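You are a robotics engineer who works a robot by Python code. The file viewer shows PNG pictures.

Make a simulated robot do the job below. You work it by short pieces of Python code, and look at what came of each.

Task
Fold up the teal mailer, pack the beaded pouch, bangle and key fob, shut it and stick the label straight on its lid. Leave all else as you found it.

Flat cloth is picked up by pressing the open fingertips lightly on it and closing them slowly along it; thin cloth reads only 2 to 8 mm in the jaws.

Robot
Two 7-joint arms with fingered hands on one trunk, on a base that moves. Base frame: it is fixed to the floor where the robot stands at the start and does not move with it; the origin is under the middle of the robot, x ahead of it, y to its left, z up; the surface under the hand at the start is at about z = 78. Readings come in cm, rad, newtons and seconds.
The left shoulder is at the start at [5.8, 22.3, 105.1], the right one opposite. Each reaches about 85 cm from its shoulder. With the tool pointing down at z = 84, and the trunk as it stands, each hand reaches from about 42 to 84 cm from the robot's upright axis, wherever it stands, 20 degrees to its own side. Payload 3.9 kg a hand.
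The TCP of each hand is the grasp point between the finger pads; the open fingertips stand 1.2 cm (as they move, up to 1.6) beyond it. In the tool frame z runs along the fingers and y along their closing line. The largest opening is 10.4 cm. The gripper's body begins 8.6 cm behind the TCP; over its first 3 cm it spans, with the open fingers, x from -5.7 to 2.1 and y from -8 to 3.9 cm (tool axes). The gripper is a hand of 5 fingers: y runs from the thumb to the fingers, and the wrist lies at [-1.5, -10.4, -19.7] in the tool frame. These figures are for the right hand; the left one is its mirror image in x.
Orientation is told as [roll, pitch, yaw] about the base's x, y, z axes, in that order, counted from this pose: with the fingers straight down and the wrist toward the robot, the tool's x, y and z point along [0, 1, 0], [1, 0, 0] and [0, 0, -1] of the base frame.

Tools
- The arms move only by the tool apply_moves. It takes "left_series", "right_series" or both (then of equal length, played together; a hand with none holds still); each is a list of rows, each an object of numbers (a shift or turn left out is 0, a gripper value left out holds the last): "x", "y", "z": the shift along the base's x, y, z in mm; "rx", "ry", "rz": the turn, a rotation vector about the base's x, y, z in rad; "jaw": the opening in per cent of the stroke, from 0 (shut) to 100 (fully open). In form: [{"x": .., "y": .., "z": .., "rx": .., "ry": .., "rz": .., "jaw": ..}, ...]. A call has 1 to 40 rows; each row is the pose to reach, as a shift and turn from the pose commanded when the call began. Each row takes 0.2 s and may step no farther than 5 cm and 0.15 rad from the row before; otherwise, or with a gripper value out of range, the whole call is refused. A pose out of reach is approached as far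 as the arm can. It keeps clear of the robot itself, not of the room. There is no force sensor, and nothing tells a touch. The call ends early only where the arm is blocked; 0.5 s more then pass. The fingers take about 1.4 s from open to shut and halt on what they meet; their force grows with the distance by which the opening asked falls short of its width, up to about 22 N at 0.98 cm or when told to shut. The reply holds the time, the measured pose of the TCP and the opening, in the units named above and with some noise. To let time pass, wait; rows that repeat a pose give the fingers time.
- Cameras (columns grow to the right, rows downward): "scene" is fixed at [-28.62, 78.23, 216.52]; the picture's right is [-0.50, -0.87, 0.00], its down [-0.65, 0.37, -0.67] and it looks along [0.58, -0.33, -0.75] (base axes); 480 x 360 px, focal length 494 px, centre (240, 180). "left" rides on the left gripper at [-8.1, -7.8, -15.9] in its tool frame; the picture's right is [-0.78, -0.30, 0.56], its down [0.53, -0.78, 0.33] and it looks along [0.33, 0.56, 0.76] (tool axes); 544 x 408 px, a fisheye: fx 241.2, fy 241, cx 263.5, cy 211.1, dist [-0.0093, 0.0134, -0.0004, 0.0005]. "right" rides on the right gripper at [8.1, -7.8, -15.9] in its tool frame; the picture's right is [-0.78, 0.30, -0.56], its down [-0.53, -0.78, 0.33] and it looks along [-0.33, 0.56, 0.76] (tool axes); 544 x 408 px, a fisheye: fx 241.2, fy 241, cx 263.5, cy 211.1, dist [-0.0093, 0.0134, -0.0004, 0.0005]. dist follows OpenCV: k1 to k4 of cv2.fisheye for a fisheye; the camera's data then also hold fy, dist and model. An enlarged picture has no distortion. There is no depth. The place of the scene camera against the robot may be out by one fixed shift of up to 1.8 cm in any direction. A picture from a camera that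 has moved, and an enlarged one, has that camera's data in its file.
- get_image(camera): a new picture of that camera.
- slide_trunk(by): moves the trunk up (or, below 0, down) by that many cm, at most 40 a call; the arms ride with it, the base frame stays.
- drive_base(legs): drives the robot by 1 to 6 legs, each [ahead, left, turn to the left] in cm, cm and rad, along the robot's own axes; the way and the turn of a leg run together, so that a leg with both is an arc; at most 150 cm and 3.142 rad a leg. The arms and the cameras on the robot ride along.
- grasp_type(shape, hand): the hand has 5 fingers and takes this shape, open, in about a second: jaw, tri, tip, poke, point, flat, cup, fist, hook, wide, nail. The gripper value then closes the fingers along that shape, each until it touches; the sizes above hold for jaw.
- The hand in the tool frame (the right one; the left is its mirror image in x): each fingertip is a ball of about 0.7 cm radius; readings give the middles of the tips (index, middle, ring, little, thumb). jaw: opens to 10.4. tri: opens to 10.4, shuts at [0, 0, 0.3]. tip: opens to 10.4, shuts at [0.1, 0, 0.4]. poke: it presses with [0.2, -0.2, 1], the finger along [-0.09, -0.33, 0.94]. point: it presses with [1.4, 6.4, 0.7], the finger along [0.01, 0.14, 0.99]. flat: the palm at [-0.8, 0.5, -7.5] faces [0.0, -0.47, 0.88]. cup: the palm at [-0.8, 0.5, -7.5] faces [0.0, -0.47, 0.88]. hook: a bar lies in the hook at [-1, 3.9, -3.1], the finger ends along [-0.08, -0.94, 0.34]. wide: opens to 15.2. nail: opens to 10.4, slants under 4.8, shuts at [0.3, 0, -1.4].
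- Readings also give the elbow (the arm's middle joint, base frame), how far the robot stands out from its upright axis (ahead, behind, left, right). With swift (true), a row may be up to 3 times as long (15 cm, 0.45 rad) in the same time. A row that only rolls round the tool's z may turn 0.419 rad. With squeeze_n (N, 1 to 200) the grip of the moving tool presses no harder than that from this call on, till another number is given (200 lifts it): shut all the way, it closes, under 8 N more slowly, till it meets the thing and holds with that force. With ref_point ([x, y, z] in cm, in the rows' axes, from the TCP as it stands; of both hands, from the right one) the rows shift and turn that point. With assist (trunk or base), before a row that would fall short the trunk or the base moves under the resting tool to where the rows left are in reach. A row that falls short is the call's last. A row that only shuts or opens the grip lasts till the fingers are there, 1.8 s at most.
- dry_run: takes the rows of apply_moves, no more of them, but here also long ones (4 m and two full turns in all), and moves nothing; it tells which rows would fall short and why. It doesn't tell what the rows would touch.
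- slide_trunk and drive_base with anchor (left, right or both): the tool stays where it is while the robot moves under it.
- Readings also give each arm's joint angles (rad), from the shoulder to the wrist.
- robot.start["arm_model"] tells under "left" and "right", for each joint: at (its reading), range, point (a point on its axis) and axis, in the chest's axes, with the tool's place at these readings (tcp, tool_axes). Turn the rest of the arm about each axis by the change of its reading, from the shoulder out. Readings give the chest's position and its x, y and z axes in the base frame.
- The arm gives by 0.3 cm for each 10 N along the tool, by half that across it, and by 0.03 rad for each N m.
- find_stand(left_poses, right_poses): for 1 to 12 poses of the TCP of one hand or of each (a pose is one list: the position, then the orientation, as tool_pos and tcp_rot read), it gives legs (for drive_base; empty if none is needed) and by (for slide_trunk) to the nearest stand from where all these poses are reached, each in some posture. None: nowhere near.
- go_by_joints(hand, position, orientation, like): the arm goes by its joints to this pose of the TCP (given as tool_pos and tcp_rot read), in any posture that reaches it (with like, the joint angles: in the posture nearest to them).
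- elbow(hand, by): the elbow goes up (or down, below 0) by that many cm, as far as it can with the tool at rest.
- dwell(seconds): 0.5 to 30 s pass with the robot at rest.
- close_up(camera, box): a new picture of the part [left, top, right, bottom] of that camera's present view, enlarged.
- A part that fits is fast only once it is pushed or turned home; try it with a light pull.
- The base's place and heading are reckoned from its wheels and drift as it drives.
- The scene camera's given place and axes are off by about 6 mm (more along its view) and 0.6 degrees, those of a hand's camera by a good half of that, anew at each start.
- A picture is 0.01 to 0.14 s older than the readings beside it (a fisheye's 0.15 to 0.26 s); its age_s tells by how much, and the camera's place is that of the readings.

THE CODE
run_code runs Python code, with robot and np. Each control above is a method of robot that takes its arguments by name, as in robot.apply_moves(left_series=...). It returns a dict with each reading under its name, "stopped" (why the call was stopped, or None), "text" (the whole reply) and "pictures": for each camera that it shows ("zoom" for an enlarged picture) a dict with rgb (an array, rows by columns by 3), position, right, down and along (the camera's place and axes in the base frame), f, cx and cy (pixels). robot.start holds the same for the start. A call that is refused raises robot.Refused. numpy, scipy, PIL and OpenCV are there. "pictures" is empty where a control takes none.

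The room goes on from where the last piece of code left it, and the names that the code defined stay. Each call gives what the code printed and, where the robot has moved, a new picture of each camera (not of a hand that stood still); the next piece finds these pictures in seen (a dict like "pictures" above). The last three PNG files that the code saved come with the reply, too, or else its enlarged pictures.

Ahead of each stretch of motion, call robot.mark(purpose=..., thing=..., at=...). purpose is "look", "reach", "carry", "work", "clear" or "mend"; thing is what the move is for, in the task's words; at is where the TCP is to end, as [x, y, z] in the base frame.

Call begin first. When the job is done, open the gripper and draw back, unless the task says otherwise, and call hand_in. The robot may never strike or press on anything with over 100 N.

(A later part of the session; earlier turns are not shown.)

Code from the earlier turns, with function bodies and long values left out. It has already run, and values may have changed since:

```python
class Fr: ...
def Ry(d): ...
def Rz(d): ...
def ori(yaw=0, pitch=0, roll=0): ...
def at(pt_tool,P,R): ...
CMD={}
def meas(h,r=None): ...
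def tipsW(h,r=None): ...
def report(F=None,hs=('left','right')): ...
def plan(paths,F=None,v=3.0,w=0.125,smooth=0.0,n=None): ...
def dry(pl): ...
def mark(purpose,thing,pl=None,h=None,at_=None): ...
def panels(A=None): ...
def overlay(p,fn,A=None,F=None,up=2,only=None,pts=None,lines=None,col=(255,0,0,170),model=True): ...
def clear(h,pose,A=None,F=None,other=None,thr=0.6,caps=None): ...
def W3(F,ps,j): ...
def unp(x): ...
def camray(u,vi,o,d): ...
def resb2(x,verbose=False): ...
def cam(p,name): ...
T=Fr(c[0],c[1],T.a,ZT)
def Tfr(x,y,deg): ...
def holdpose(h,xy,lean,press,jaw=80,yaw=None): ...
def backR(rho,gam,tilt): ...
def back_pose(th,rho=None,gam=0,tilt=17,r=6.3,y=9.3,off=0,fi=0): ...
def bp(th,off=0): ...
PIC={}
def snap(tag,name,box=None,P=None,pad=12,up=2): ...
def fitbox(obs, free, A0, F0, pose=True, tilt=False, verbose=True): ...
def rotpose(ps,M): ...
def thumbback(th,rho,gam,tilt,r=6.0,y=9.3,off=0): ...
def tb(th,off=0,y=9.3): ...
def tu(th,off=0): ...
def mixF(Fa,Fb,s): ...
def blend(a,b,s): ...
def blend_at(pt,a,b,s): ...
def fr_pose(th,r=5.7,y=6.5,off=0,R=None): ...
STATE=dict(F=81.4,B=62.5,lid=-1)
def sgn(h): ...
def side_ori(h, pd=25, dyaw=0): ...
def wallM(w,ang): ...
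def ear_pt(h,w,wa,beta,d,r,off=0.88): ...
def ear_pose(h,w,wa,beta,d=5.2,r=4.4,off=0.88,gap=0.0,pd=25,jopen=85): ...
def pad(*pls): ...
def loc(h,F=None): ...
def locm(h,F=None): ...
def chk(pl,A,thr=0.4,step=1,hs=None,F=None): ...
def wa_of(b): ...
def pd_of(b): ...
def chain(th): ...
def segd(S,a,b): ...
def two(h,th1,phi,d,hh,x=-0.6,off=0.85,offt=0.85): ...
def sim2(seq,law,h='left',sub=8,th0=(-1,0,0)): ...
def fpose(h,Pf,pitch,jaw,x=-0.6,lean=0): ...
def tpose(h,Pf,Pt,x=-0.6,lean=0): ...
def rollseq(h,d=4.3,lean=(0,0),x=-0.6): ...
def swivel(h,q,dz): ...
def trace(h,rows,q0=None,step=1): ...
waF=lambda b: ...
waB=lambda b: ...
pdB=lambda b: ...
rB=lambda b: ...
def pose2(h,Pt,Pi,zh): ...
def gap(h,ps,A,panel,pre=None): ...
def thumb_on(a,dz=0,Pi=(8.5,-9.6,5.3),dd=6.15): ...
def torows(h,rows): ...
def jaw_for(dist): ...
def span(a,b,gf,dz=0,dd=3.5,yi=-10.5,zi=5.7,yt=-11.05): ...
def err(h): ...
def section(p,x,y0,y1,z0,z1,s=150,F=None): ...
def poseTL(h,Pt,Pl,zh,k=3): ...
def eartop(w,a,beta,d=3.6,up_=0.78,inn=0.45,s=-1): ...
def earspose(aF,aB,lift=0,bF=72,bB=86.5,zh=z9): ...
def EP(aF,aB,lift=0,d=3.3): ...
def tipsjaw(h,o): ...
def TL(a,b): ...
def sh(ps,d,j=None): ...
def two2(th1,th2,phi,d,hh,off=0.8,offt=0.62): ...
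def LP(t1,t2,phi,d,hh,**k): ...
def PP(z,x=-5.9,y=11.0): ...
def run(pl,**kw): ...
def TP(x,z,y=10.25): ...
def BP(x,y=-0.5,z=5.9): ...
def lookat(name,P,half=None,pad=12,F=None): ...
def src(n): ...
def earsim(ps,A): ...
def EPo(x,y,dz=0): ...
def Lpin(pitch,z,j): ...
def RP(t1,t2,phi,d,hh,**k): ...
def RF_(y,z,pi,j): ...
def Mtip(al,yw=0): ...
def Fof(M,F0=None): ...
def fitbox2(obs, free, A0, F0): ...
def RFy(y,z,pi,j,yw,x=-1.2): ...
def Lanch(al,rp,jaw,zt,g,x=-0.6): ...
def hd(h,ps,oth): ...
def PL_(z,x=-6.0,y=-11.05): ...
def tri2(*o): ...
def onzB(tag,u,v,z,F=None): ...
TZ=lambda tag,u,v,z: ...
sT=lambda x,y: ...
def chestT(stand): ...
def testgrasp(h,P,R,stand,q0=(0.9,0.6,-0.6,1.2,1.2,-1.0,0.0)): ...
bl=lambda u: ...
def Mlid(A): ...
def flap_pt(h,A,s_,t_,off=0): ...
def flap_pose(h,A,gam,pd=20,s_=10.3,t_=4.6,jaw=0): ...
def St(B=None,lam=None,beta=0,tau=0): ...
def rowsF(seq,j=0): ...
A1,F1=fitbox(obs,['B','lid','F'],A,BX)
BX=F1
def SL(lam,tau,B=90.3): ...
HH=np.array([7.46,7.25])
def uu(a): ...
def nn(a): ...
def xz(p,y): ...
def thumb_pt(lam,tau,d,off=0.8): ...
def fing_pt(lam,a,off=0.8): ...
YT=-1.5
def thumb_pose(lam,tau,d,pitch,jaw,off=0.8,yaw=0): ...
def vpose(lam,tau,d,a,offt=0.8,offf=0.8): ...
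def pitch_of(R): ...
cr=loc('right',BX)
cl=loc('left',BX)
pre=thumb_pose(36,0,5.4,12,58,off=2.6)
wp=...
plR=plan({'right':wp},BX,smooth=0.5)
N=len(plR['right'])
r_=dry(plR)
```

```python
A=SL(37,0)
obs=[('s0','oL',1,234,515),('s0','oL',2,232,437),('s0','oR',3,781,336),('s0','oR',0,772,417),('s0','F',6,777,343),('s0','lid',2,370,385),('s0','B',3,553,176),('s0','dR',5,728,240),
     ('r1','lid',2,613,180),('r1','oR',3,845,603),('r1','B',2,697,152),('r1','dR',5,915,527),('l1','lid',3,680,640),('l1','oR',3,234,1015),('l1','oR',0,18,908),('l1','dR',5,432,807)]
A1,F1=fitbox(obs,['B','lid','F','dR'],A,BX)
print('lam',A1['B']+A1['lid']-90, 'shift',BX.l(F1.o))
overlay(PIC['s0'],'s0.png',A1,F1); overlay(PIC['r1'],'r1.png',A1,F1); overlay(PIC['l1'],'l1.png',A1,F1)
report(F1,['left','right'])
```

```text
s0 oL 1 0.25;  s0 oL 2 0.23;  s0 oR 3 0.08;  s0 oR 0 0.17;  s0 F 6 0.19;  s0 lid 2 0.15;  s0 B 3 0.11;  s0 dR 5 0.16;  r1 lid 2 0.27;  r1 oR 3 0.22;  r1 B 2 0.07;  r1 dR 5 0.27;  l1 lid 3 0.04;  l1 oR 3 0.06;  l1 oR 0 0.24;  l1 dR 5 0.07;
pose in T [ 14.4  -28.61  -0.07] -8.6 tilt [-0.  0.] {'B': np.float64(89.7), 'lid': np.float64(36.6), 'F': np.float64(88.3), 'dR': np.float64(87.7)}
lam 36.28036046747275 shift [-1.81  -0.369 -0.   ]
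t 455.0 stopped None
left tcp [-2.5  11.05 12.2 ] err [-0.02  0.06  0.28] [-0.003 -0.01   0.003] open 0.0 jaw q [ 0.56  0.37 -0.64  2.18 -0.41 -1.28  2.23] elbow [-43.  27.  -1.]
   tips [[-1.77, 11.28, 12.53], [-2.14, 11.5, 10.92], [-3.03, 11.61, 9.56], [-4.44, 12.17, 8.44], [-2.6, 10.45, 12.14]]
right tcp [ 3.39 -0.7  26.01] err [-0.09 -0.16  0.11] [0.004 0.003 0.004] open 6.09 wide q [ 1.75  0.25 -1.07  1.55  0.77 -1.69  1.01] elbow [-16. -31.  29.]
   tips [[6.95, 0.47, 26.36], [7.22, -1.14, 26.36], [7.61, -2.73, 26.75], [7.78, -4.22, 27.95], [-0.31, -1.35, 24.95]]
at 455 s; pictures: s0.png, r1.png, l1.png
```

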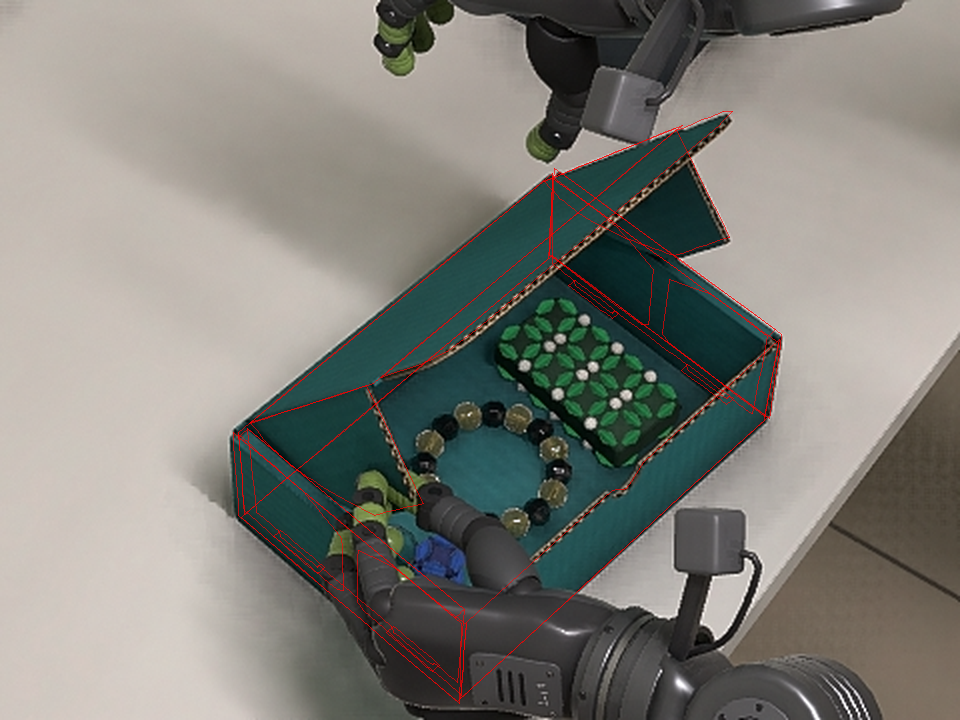

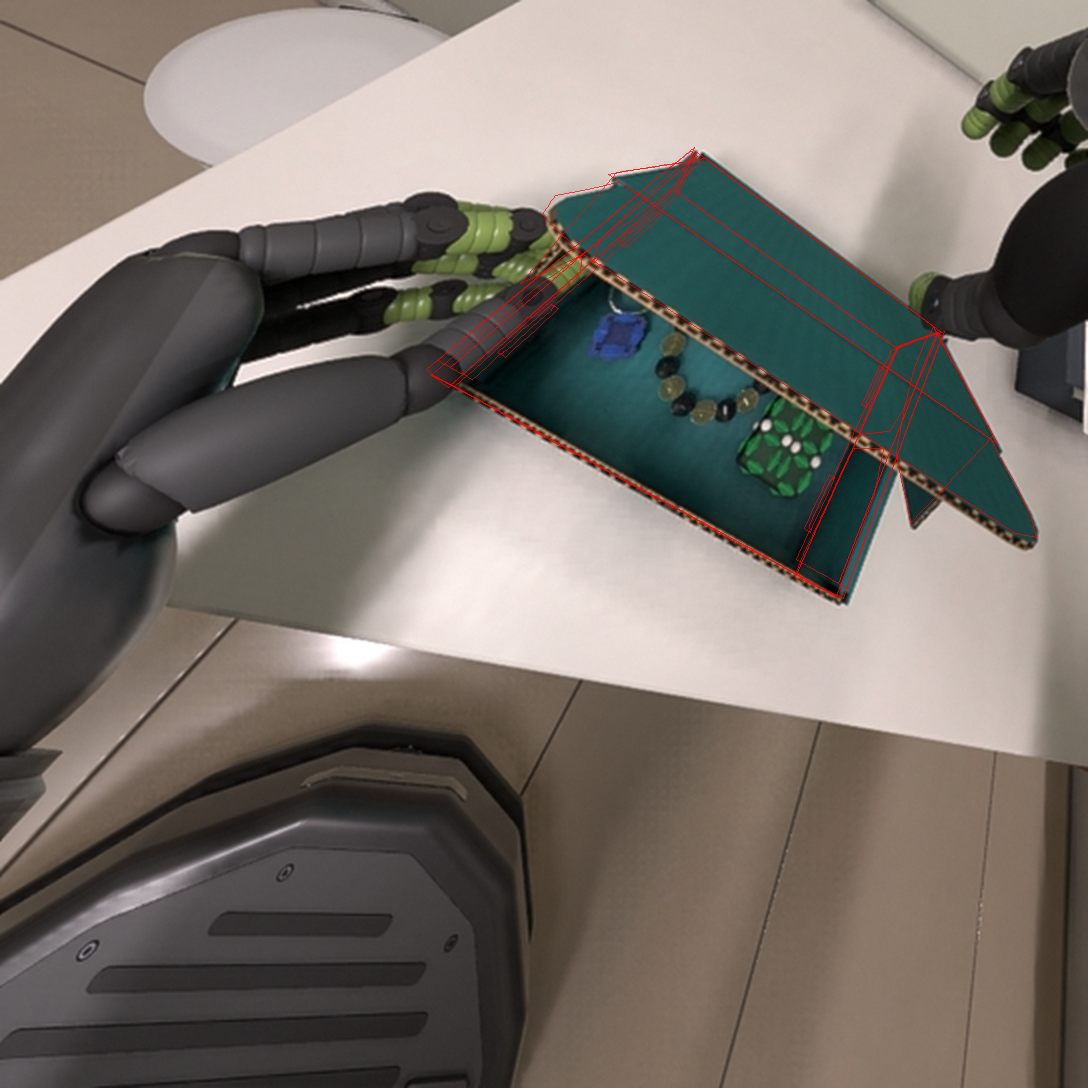

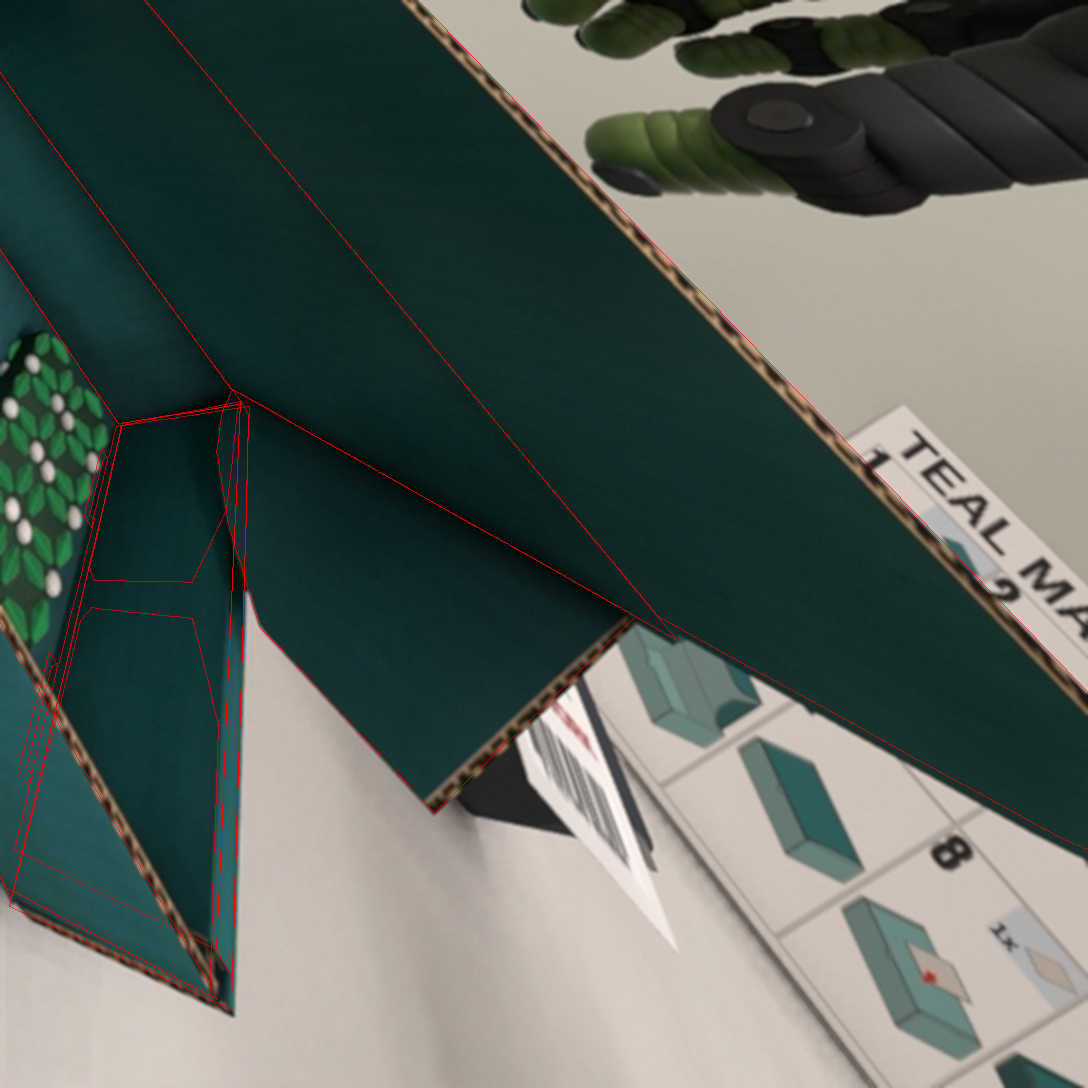

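```python
BX=F1; STATE.update(B=90,lid=36.3,F=88.5)
def SL(lam,tau,B=90.0): return St(B=B,lam=lam,beta=88,tau=tau)
HH=np.array([7.5,7.25])
YT=-1.0
end=vpose(38,68,4.75,3.0,0.8,1.0); print(np.round(end[0],1),pitch_of(end[1]),end[2])
seq=[]; wp=[thumb_pose(36.3,0,5.6,12,58,off=1.6)+(2.0,)]
for u in np.linspace(0,1,9):
    lam=36.3+1.7*u; tau=68*u; d=5.65-0.9*u; pit=12+(pitch_of(end[1])-12)*u
    ps=thumb_pose(lam,tau,d,pit,58+(end[2]-58)*u); wp.append(ps+(1.0,)); seq.append((lam,tau))
    A=SL(lam,tau); lw=(*meas('left'),0)
    print(round(tau),np.round(ps[0],1),clear('right',W3(BX,ps[:2],ps[2]),A,other=lw,thr=0.5),[c for c in clear('left',lw,A,thr=2.5) if c.startswith('tuck')])
plT=plan({'right':wp},BX,smooth=0.4); print(len(plT['right']))
q=trace('right',plT['right'],step=3); r_=dry(plT)
```

```text
[-2.4 -1.  17.8] -8.48855480612033 58.149953935065646
0 [-0.1 -1.  25. ] ['tuck:td -0.1'] []
8 [-0.8 -1.  24.2] ['tuck:td -0.1'] []
17 [-1.3 -1.  23.4] ['tuck:td -0.1'] []
26 [-1.8 -1.  22.5] ['tuck:td -0.1'] []
34 [-2.1 -1.  21.6] ['tuck:td -0.1'] []
42 [-2.4 -1.  20.6] ['tuck:td -0.1'] []
51 [-2.5 -1.  19.7] ['tuck:td -0.1'] []
60 [-2.5 -1.  18.7] ['tuck:td -0.1'] []
68 [-2.4 -1.  17.8] ['lid:f1d 0.1', 'tuck:td -0.1'] ['tuck:t0 2.3']
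12
0 0.0 [ 1.78  0.24 -1.12  1.57  0.77 -1.73  1.1 ] el [-16. -31.  29.] wr [-12.  -4.  43.] 48.0
3 0.0 [ 1.86  0.25 -1.26  1.64  0.88 -1.8   1.33] el [-16. -31.  32.] wr [-14.  -3.  42.] 46.0
6 0.0 [ 1.92  0.28 -1.37  1.62  1.07 -1.73  1.39] el [-16. -32.  34.] wr [-13.  -3.  41.] 46.0
9 0.0 [ 1.95  0.28 -1.46  1.57  1.21 -1.66  1.39] el [-17. -32.  34.] wr [-11.  -3.  40.] 48.0
11 0.0 [ 1.95  0.28 -1.5   1.52  1.29 -1.61  1.36] el [-17. -32.  34.] wr [-10.  -3.  39.] 48.0
dry 12 every row is in reach
right fingertips at the last pose, as now bent (base frame): [[51.3, 27.3, 95.1], [51.8, 25.7, 95.1], [52.4, 24.2, 95.4], [53.2, 22.8, 96.6], [44.4, 24.6, 96.3]]
at 455 s; pictures: scene
```

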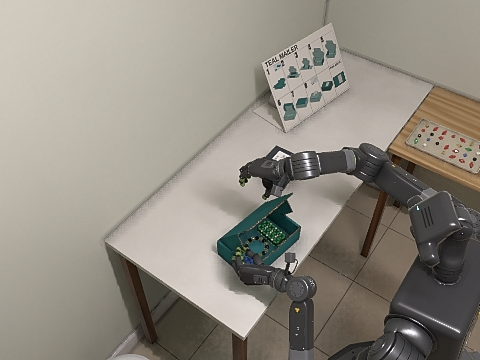

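```python
mark('work','fold the tuck flap of the teal mailer',plT,'right')
r=run(plT,squeeze_n=200)
report(BX,['left','right'])
p=snap('s0','scene',[205,175,305,285]); pl_=snap('l0','left'); pr_=snap('r0','right')
A=SL(38,68)
overlay(PIC['s0'],'s0.png',A,BX); overlay(PIC['l0'],'l0.png',A,BX); overlay(PIC['r0'],'r0.png',A,BX)
```

```text
t 457.8 stopped None
left tcp [-2.56 10.81 11.9 ] err [-0.08 -0.18 -0.02] [ 0.     0.001 -0.004] open 0.0 jaw q [ 0.57  0.37 -0.64  2.18 -0.4  -1.28  2.22] elbow [-43.  28.  -1.]
   tips [[-1.99, 10.82, 12.38], [-2.42, 11.17, 10.77], [-3.12, 11.38, 9.27], [-4.46, 11.93, 8.25], [-2.76, 10.14, 11.41]]
right tcp [-2.65 -1.11 18.27] err [-0.23 -0.11  0.46] [ 0.003  0.011 -0.   ] open 6.41 wide q [ 1.82  0.26 -1.29  1.53  1.15 -1.78  1.31] elbow [-16. -31.  30.]
   tips [[0.93, -0.58, 17.26], [0.92, -2.21, 17.27], [1.16, -3.85, 17.6], [1.5, -5.34, 18.77], [-6.79, -1.13, 18.63]]
at 458 s; pictures: scene, right, left, s0.png, l0.png, r0.png
```

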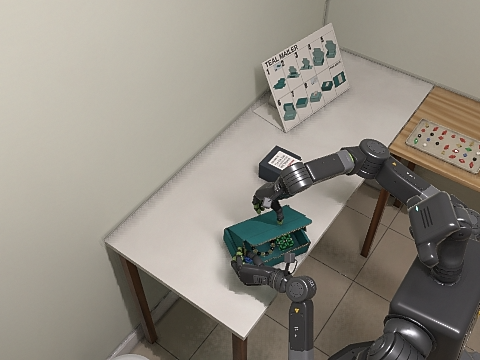

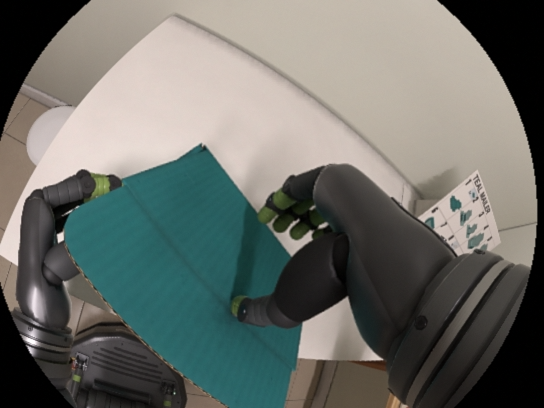

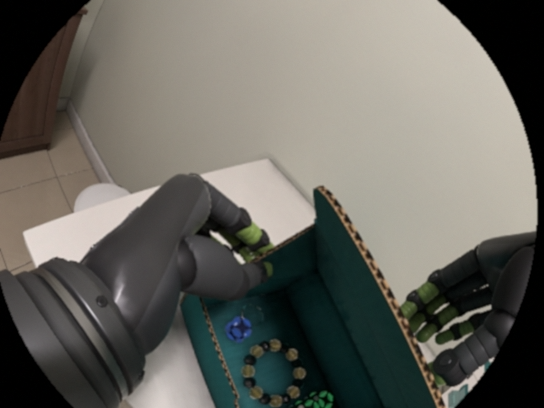

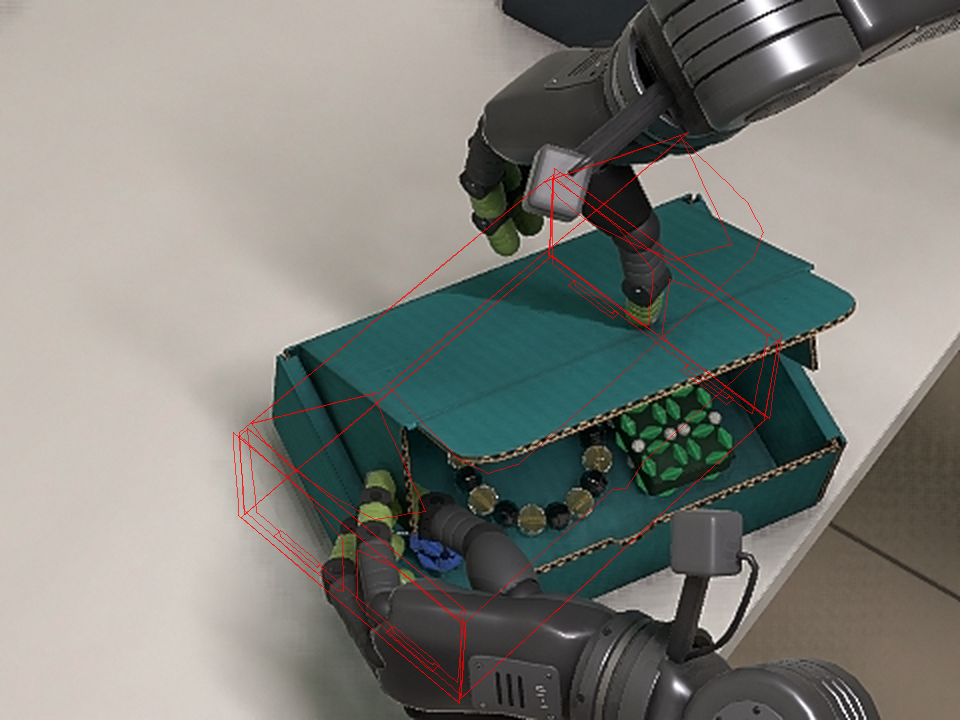

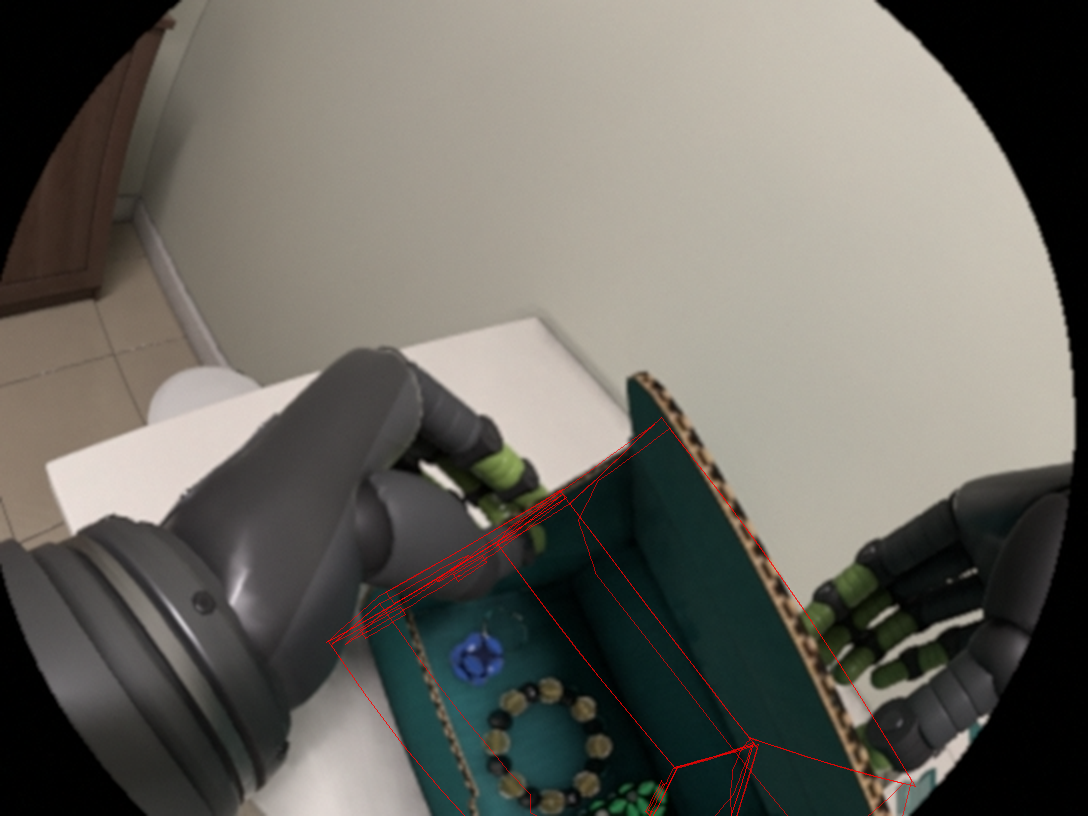

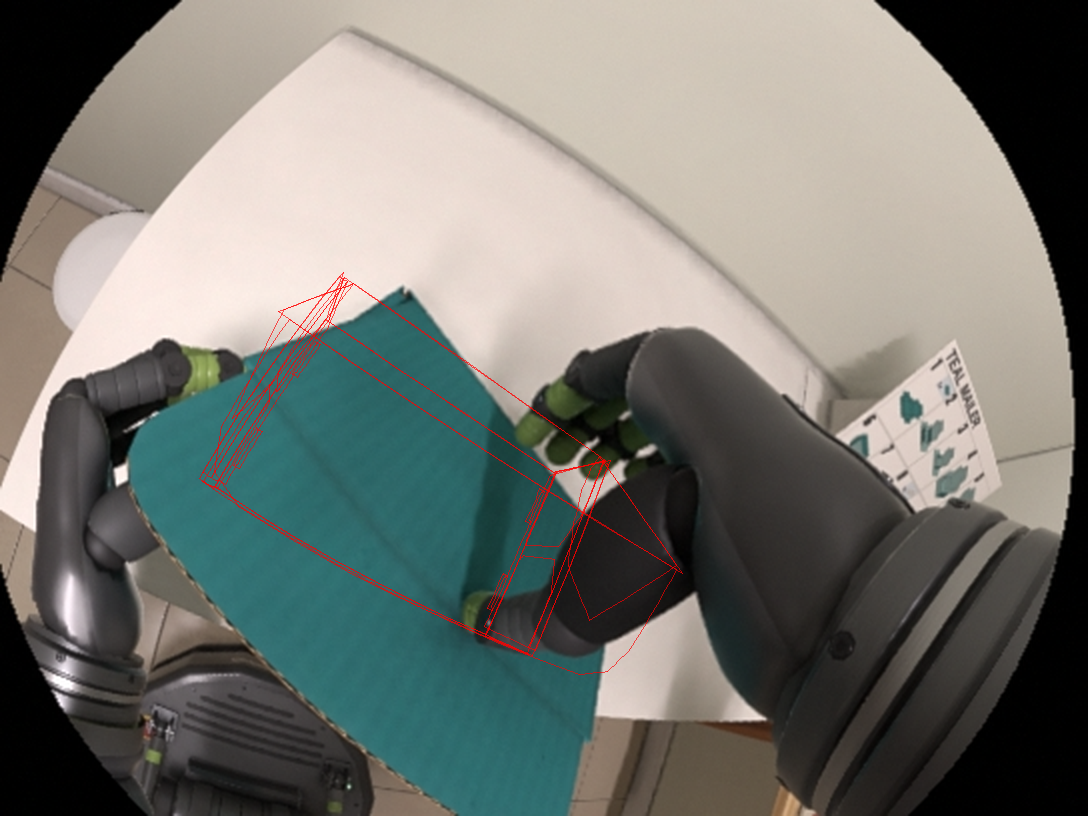

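```python
p=snap('s0','scene',[220,195,320,285])
p=snap('l1','left',[160,170,460,408])
p=snap('r1','right',[50,130,330,408])
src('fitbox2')
```

```text
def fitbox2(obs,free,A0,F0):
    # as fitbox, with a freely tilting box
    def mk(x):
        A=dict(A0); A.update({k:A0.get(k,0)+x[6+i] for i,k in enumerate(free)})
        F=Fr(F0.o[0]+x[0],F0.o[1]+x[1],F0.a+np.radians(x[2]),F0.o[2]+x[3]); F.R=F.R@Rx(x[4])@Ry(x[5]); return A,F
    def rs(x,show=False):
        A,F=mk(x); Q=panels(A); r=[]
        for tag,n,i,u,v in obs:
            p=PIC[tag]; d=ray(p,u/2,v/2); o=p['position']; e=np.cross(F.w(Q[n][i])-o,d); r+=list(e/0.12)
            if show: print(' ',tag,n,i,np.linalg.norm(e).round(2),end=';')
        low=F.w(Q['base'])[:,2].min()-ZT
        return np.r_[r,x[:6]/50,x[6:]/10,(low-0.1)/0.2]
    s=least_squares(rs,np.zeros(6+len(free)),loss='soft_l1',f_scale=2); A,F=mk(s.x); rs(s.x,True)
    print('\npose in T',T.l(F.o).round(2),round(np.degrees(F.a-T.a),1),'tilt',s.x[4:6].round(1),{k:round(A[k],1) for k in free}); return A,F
at 458 s; pictures: s0.png, l1.png, r1.png
```

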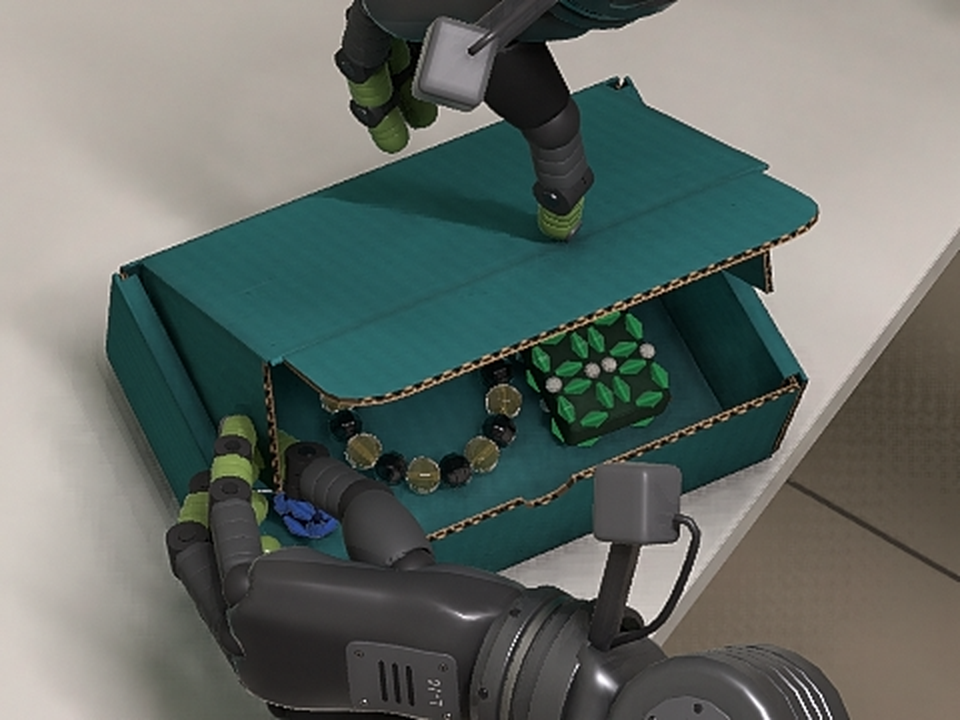

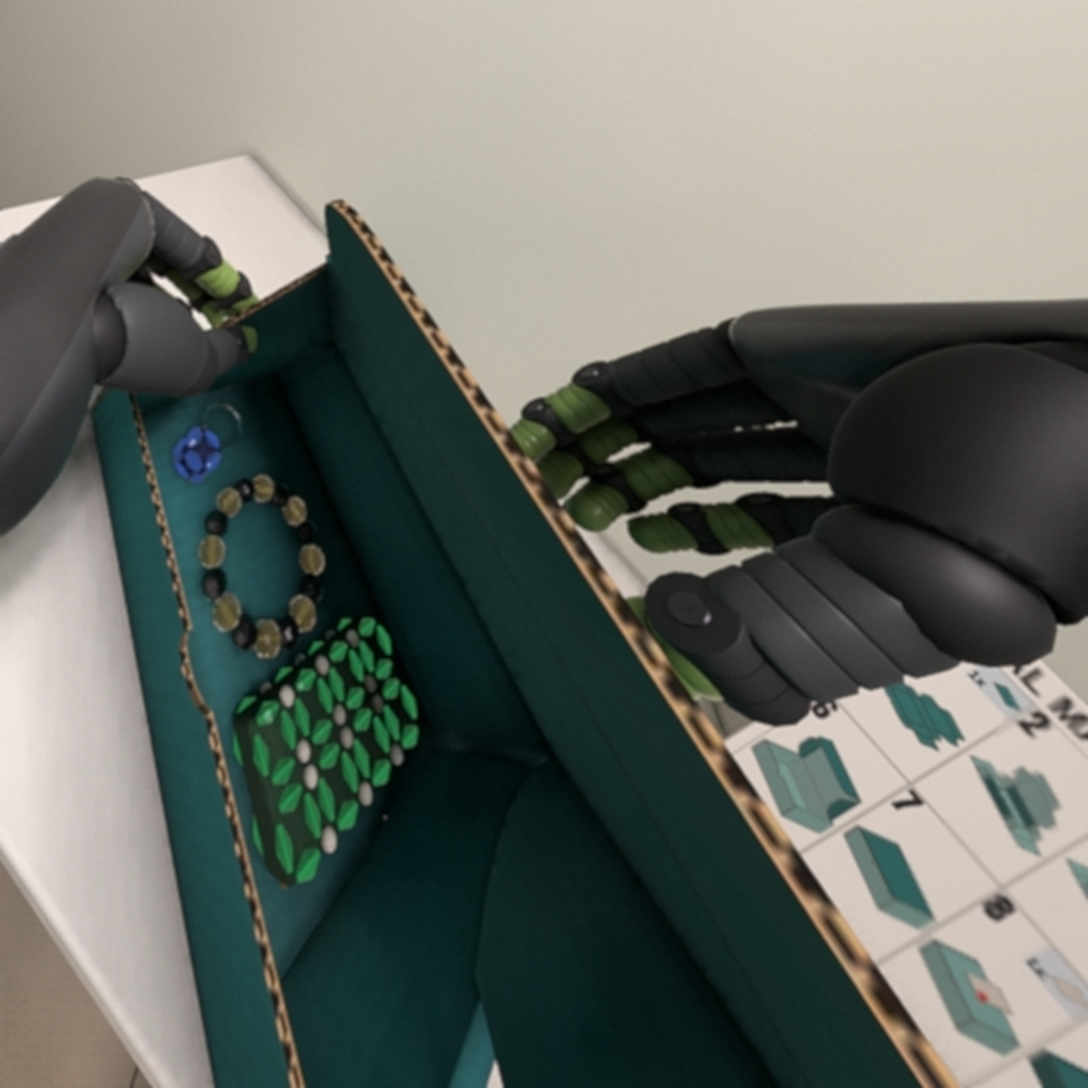

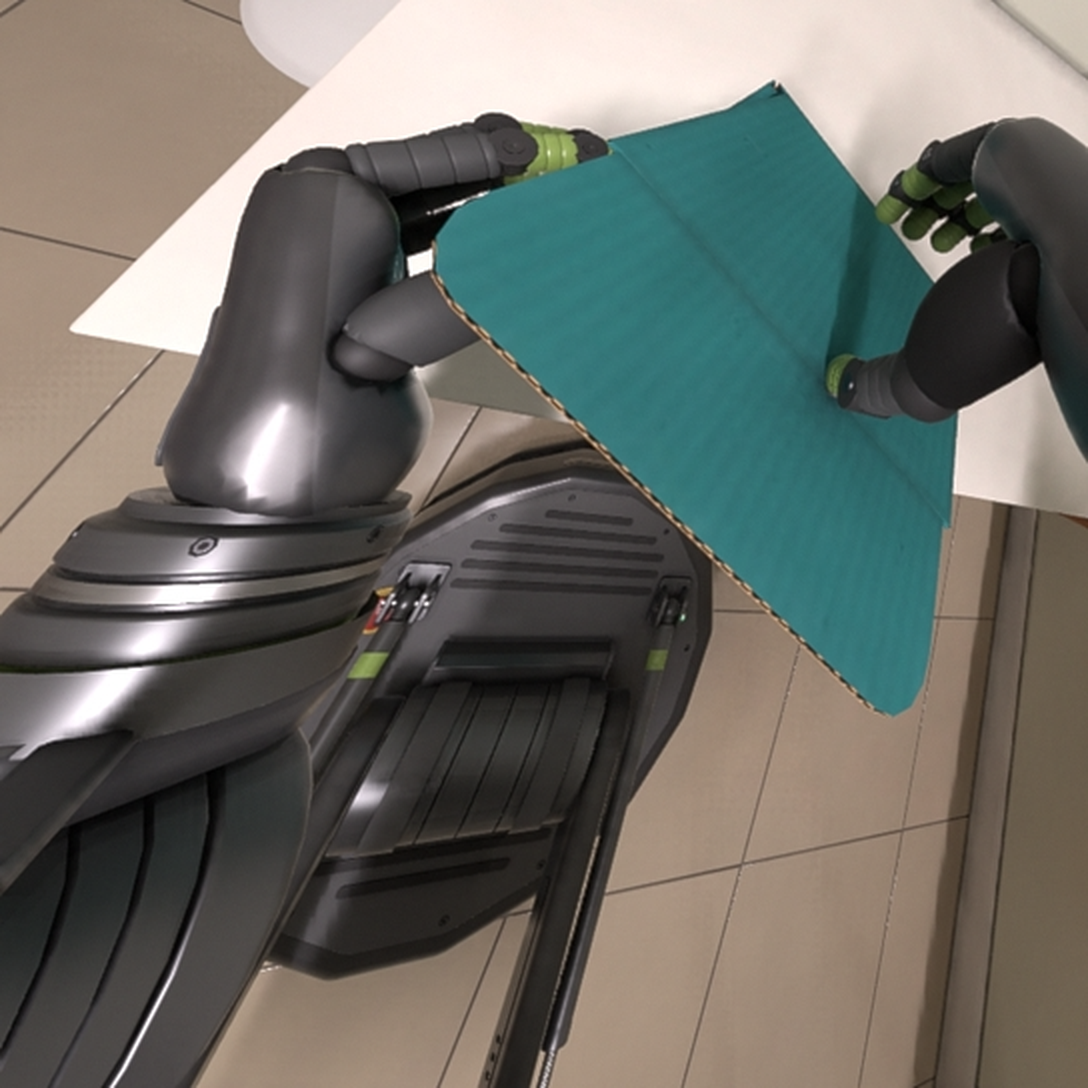

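```python
A=SL(44,5)
F0=Fr(*T.w([11.5,-30,0])[:2],T.a+np.radians(-30),BX.o[2])
obs=[('s0','oL',1,107,352),('s0','oL',2,113,276),('s0','oR',3,806,379),('s0','oR',0,773,452),('s0','F',6,801,383),('s0','lid',2,268,362),('s0','lid',3,767,166),('s0','B',3,618,78),('s0','dR',5,770,291),('s0','lid',1,140,265),
     ('r1','lid',2,608,143),('r1','lid',3,949,528),('r1','B',2,774,83),('r1','tuck',4,434,275),('r1','tuck',5,868,708),('l1','lid',2,327,255),('l1','lid',0,548,762),('l1','F',4,190,678),('s0','F',4,535,503)]
A1,F1=fitbox2(obs,['B','lid','F','dR','tuck'],A,F0)
print('lam',A1['B']+A1['lid']-90)
overlay(PIC['s0'],'s0.png',A1,F1); overlay(PIC['r1'],'r1.png',A1,F1); overlay(PIC['l1'],'l1.png',A1,F1)
report(F1,['left','right'])
print(T.l(F1.w(panels(A1)['base'])).round(1))
```

```text
s0 oL 1 0.11;  s0 oL 2 0.29;  s0 oR 3 0.07;  s0 oR 0 0.19;  s0 F 6 0.06;  s0 lid 2 0.05;  s0 lid 3 0.1;  s0 B 3 0.18;  s0 dR 5 0.06;  s0 lid 1 0.12;  r1 lid 2 0.24;  r1 lid 3 0.23;  r1 B 2 0.11;  r1 tuck 4 0.34;  r1 tuck 5 0.12;  l1 lid 2 0.22;  l1 lid 0 0.39;  l1 F 4 0.5;  s0 F 4 0.42;
pose in T [ 12.59 -29.39   1.03] -28.6 tilt [-0.1 -8.9] {'B': np.float64(91.1), 'lid': np.float64(43.8), 'F': np.float64(88.5), 'dR': np.float64(89.6), 'tuck': np.float64(2.3)}
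lam 44.85463533643292
t 457.8 stopped None
left tcp [-3.17 10.8  11.45] err [-0.02 -0.2  -0.02] [-0.001  0.001 -0.004] open 0.0 jaw q [ 0.57  0.37 -0.64  2.18 -0.4  -1.28  2.22] elbow [-49.  13.   6.]
   tips [[-2.58, 11.01, 11.84], [-3.34, 11.2, 10.33], [-4.29, 11.15, 8.96], [-5.87, 11.21, 8.17], [-3.21, 10.11, 10.95]]
right tcp [ 1.76 -0.43 17.11] err [-0.1  -0.18  0.48] [-0.001  0.011  0.   ] open 6.41 wide q [ 1.82  0.26 -1.29  1.53  1.15 -1.78  1.31] elbow [  2. -33.  29.]
   tips [[4.75, 1.29, 15.62], [5.3, -0.25, 15.54], [6.12, -1.7, 15.75], [7.12, -2.99, 16.77], [-2.02, -1.87, 18.06]]
[[  0.5 -36.   -0. ]
 [ 13.6 -43.1   2.3]
 [ 24.6 -22.8   2.3]
 [ 11.6 -15.7  -0.1]]
at 458 s; pictures: s0.png, r1.png, l1.png
```

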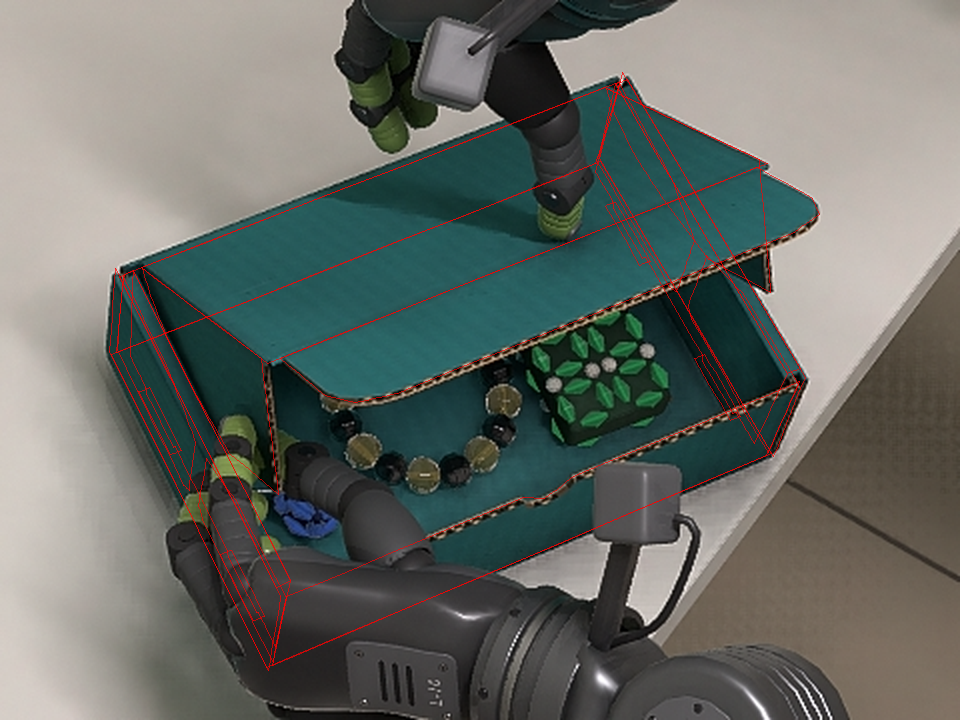

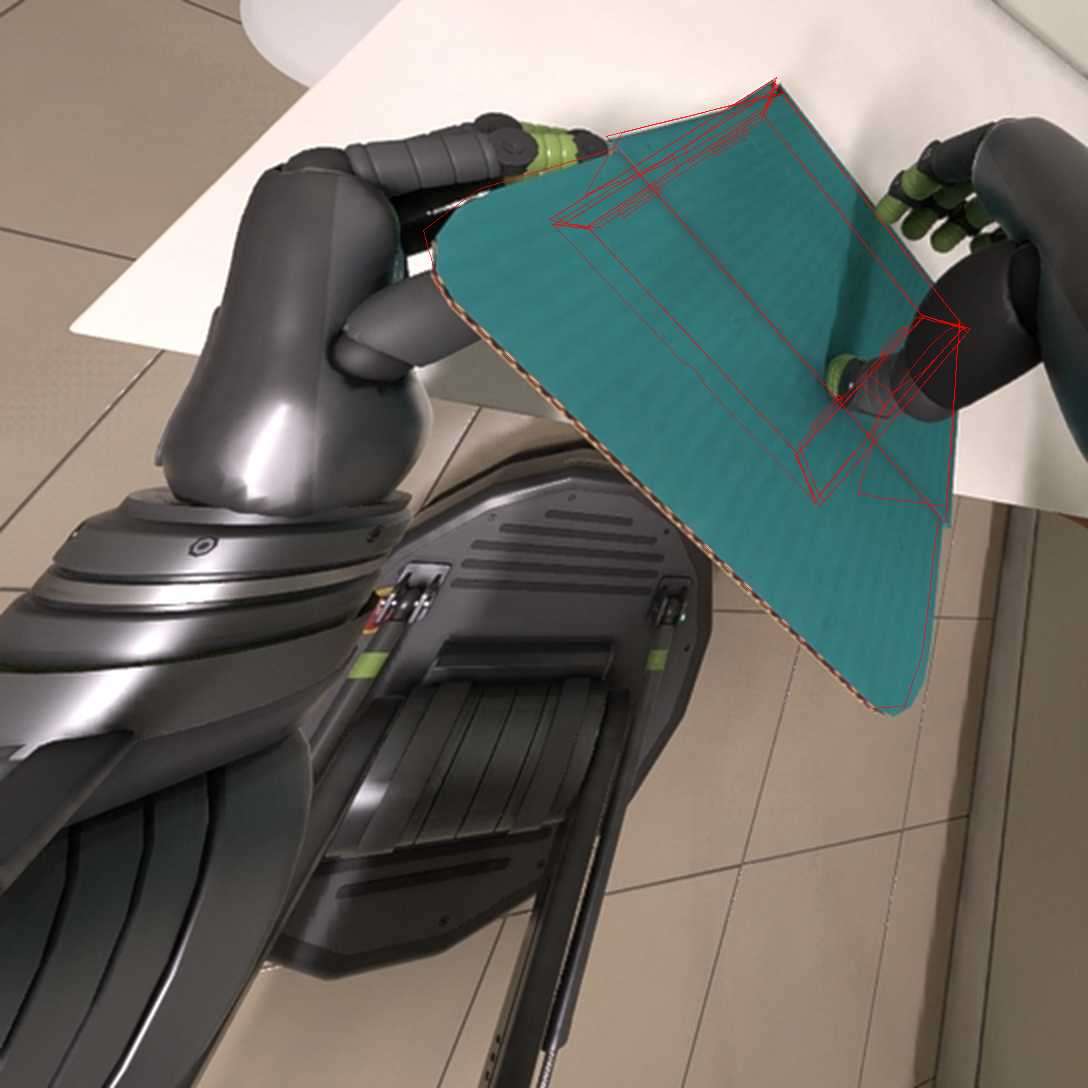

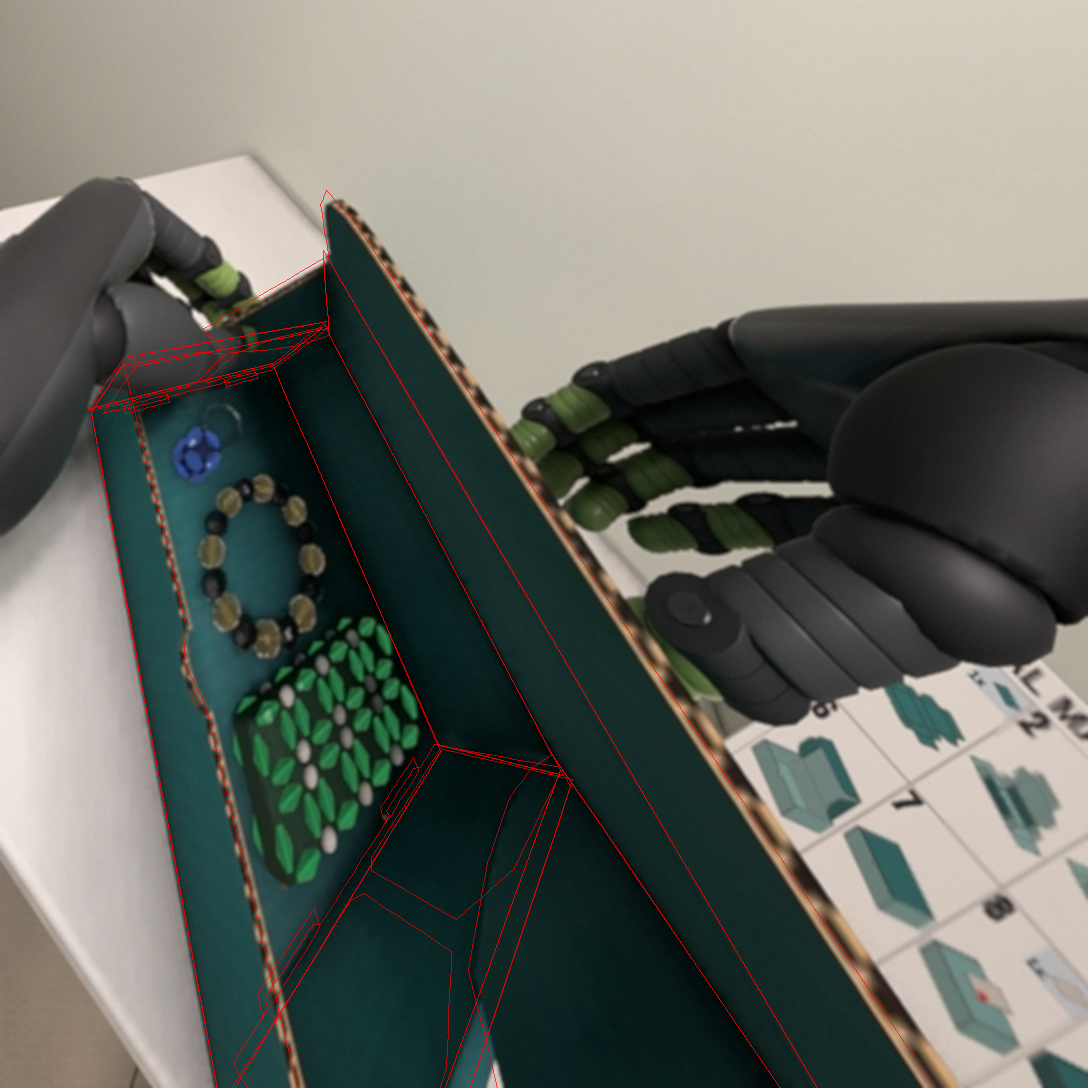

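```python
Ft=F1; At=dict(A1)
fe=Ft.w([-7.5,0,0]); ca=np.array([np.cos(Ft.a),np.sin(Ft.a),0])
Ff=Fr(*(fe+7.5*ca)[:2],Ft.a,BX.o[2])
tp=tipsW('left') if callable(tipsW) else None
Pp=(np.array(tp[0])+np.array(tp[1]))/4+np.array(tp[4])/2
print('pinch T',T.l(Pp).round(2),'flat',Ff.l(Pp).round(2))
def boxat(tilt,yaw):
    F=Fr(Ff.o[0],Ff.o[1],Ff.a,Ff.o[2]); R=Ff.R@Ry(-tilt); F.R=R; F.o=fe*[1,1,0]+[0,0,Ff.o[2]]+R@np.array([7.5,0,0])
    c=Pp+2.2*ca; Q=Rz(yaw); F.R=Q@F.R; F.o=c+Q@(F.o-c); F.a=Ff.a+np.radians(yaw); return F
Fend=boxat(0,28.6); print('end pose',T.l(Fend.o).round(1))
# right: off the lid, then over to the right side wall
def anchor_pose(h,dz=0,lean=30,xt=-5.6,xi=5.4,y=11.65):
    s=sgn(h); return pose2(h,[xt,s*y,8.2+dz],[xi,s*y,8.2+dz],[0,-s*np.sin(np.radians(lean)),-np.cos(np.radians(lean))])
hov=anchor_pose('right'); hovW=W3(Fend,(hov[0]+np.array([1.0,-7.5,9]),hov[1]),hov[2])
cR=(CMD['right'][0].copy(),CMD['right'][1].copy()); cL=(CMD['left'][0].copy(),CMD['left'][1].copy())
W=Fr(0,0,0,0)
wpR=[(cR[0]+ca*2.8+[0,0,2.6],cR[1],60,1.0),(cR[0]+ca*6+[0,0,7.5],blend(cR,hovW,0.1)[1],65,2.2),
     (Fend.w([4,-13,26.5]),blend(cR,hovW,0.55)[1],80,2.6),(hovW[0],hovW[1],hovW[2],2.6)]
plR=plan({'right':wpR},W,smooth=0.7); N=len(plR['right']); print(N)
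def ss(u): u=np.clip(u,0,1); return u*u*(3-2*u)
rowsL=[]; Fs=[]
for i in range(N):
    u1=ss((i+1)/5.0); u2=ss((i-3)/(N-5.0))
    c=Pp+2.2*ca*u1+np.array([0,0,0.1*u1]); Q=Rz(17*u2)
    rowsL.append((c+Q@(cL[0]-Pp),Q@cL[1],0.0)); Fs.append((8.9*(1-u1),33*u2))
plR['left']=rowsL
for i in range(N):
    F=boxat(*Fs[i]); print(i,np.round(T.l(plR['right'][i][0]),1),clear('right',plR['right'][i],SL(43 if i>3 else 45,2),F,other=rowsL[i],thr=2.0))
q=trace('right',plR['right'],step=4); q=trace('left',plR['left'],step=4); r_=dry(plR)
```

```text
pinch T [ 13.51 -17.79  11.42] flat [-4.83 10.63 11.49]
end pose [ 18.1 -29.5  -0.1]
17
0 [ 12.2 -29.4  18.1] ['lid:td 0.3', 'tuck:td 0.4']
1 [ 12.8 -29.8  18.8] ['lid:td 0.9', 'tuck:td 0.9']
2 [ 13.4 -30.1  19.4] ['lid:td 1.5', 'tuck:td 1.4']
3 [ 14.1 -30.4  20.1] []
4 [ 14.9 -30.9  21.4] []
5 [ 15.9 -31.4  23.1] []
6 [ 16.9 -32.2  24.7] []
7 [ 18.  -33.9  25.4] []
8 [ 19.1 -36.2  25.7] []
9 [ 20.1 -38.4  26. ] []
10 [ 21.2 -40.7  26.2] []
11 [ 21.7 -42.6  25.8] []
12 [ 21.3 -44.1  24.1] []
13 [ 20.6 -45.5  22.1] []
14 [ 20.  -46.9  20.2] []
15 [ 19.3 -48.3  18.2] []
16 [ 19.  -49.   17.2] []
0 0.0 [ 1.85  0.26 -1.34  1.5   1.17 -1.73  1.3 ] el [-16. -31.  31.] wr [-9. -3. 39.] 49.0
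4 0.0 [ 1.98  0.27 -1.44  1.37  1.29 -1.63  1.21] el [-17. -31.  35.] wr [-7. -4. 42.] 51.0
8 0.0 [ 2.02  0.39 -1.42  1.27  1.37 -1.5   1.04] el [-18. -35.  36.] wr [ -2. -11.  46.] 53.0
12 0.0 [ 1.91  0.65 -1.34  1.34  1.42 -1.3   0.91] el [-19. -43.  32.] wr [  1. -23.  43.] 52.0
16 0.0 [ 1.67  0.92 -1.27  1.56  1.46 -1.04  0.87] el [-24. -51.  26.] wr [ -1. -32.  34.] 48.0
0 0.0 [ 0.55  0.34 -0.61  2.16 -0.41 -1.25  2.19] el [-43.  27.  -1.] wr [-24.  10.  16.] 33.0
4 0.0 [ 0.54  0.22 -0.54  2.09 -0.43 -1.2   2.09] el [-43.  23.  -2.] wr [-22.   9.  16.] 35.0
8 0.0 [ 0.51  0.09 -0.52  2.07 -0.6  -1.24  2.06] el [-43.  19.  -3.] wr [-22.   7.  16.] 36.0
12 0.0 [ 0.5  -0.02 -0.54  2.01 -0.8  -1.3   2.1 ] el [-43.  15.  -3.] wr [-22.   4.  16.] 37.0
16 0.0 [ 0.5  -0.06 -0.54  1.99 -0.86 -1.32  2.12] el [-42.  14.  -3.] wr [-21.   3.  16.] 38.0
dry 17 every row is in reach
left fingertips at the last pose, as now bent (base frame): [[47.3, 37.4, 90.5], [46.7, 37.4, 88.9], [46.0, 37.2, 87.3], [44.6, 37.0, 86.4], [47.0, 36.4, 89.6]]
right fingertips at the last pose, as now bent (base frame): [[65.9, 12.8, 95.3], [66.4, 11.4, 94.5], [67.1, 10.0, 94.0], [68.0, 8.3, 94.3], [58.8, 9.3, 95.3]]
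at 458 s; pictures: scene
```

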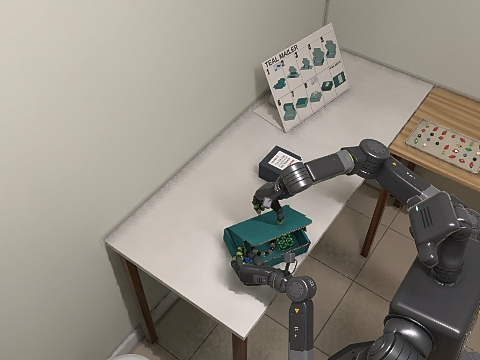

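```python
mark('mend','teal mailer, set flat and turned back',plR,'left')
r=run(plR)
BX=Fend
report(BX,['left','right'])
p=snap('s0','scene',[210,175,320,285]); pl_=snap('l0','left'); pr_=snap('r0','right')
A=SL(43,2)
overlay(PIC['s0'],'s0.png',A,BX); overlay(PIC['l0'],'l0.png',A,BX); overlay(PIC['r0'],'r0.png',A,BX)
```

```text
t 462.5 stopped None
left tcp [-2.81 10.72 12.07] err [-0.13 -0.32  0.05] [ 0.     0.008 -0.009] open 0.0 jaw q [ 0.68  0.18 -0.77  2.   -0.7  -1.55  2.33] elbow [-39.  28.  -0.]
   tips [[-2.25, 10.81, 12.55], [-2.61, 11.27, 10.99], [-3.47, 11.2, 9.44], [-4.95, 11.61, 8.32], [-2.72, 10.04, 11.96]]
right tcp [  0.94 -19.66  17.23] err [ 0.03 -0.12 -0.04] [ 0.    -0.004  0.005] open 9.6 wide q [ 1.47  0.86 -0.96  1.57  1.33 -1.18  0.84] elbow [-34. -45.  22.]
   tips [[6.37, -19.17, 17.12], [6.36, -20.65, 16.33], [6.35, -22.35, 15.69], [5.89, -24.36, 16.43], [-4.55, -19.2, 17.06]]
at 462 s; pictures: scene, right, left, s0.png, l0.png, r0.png
```

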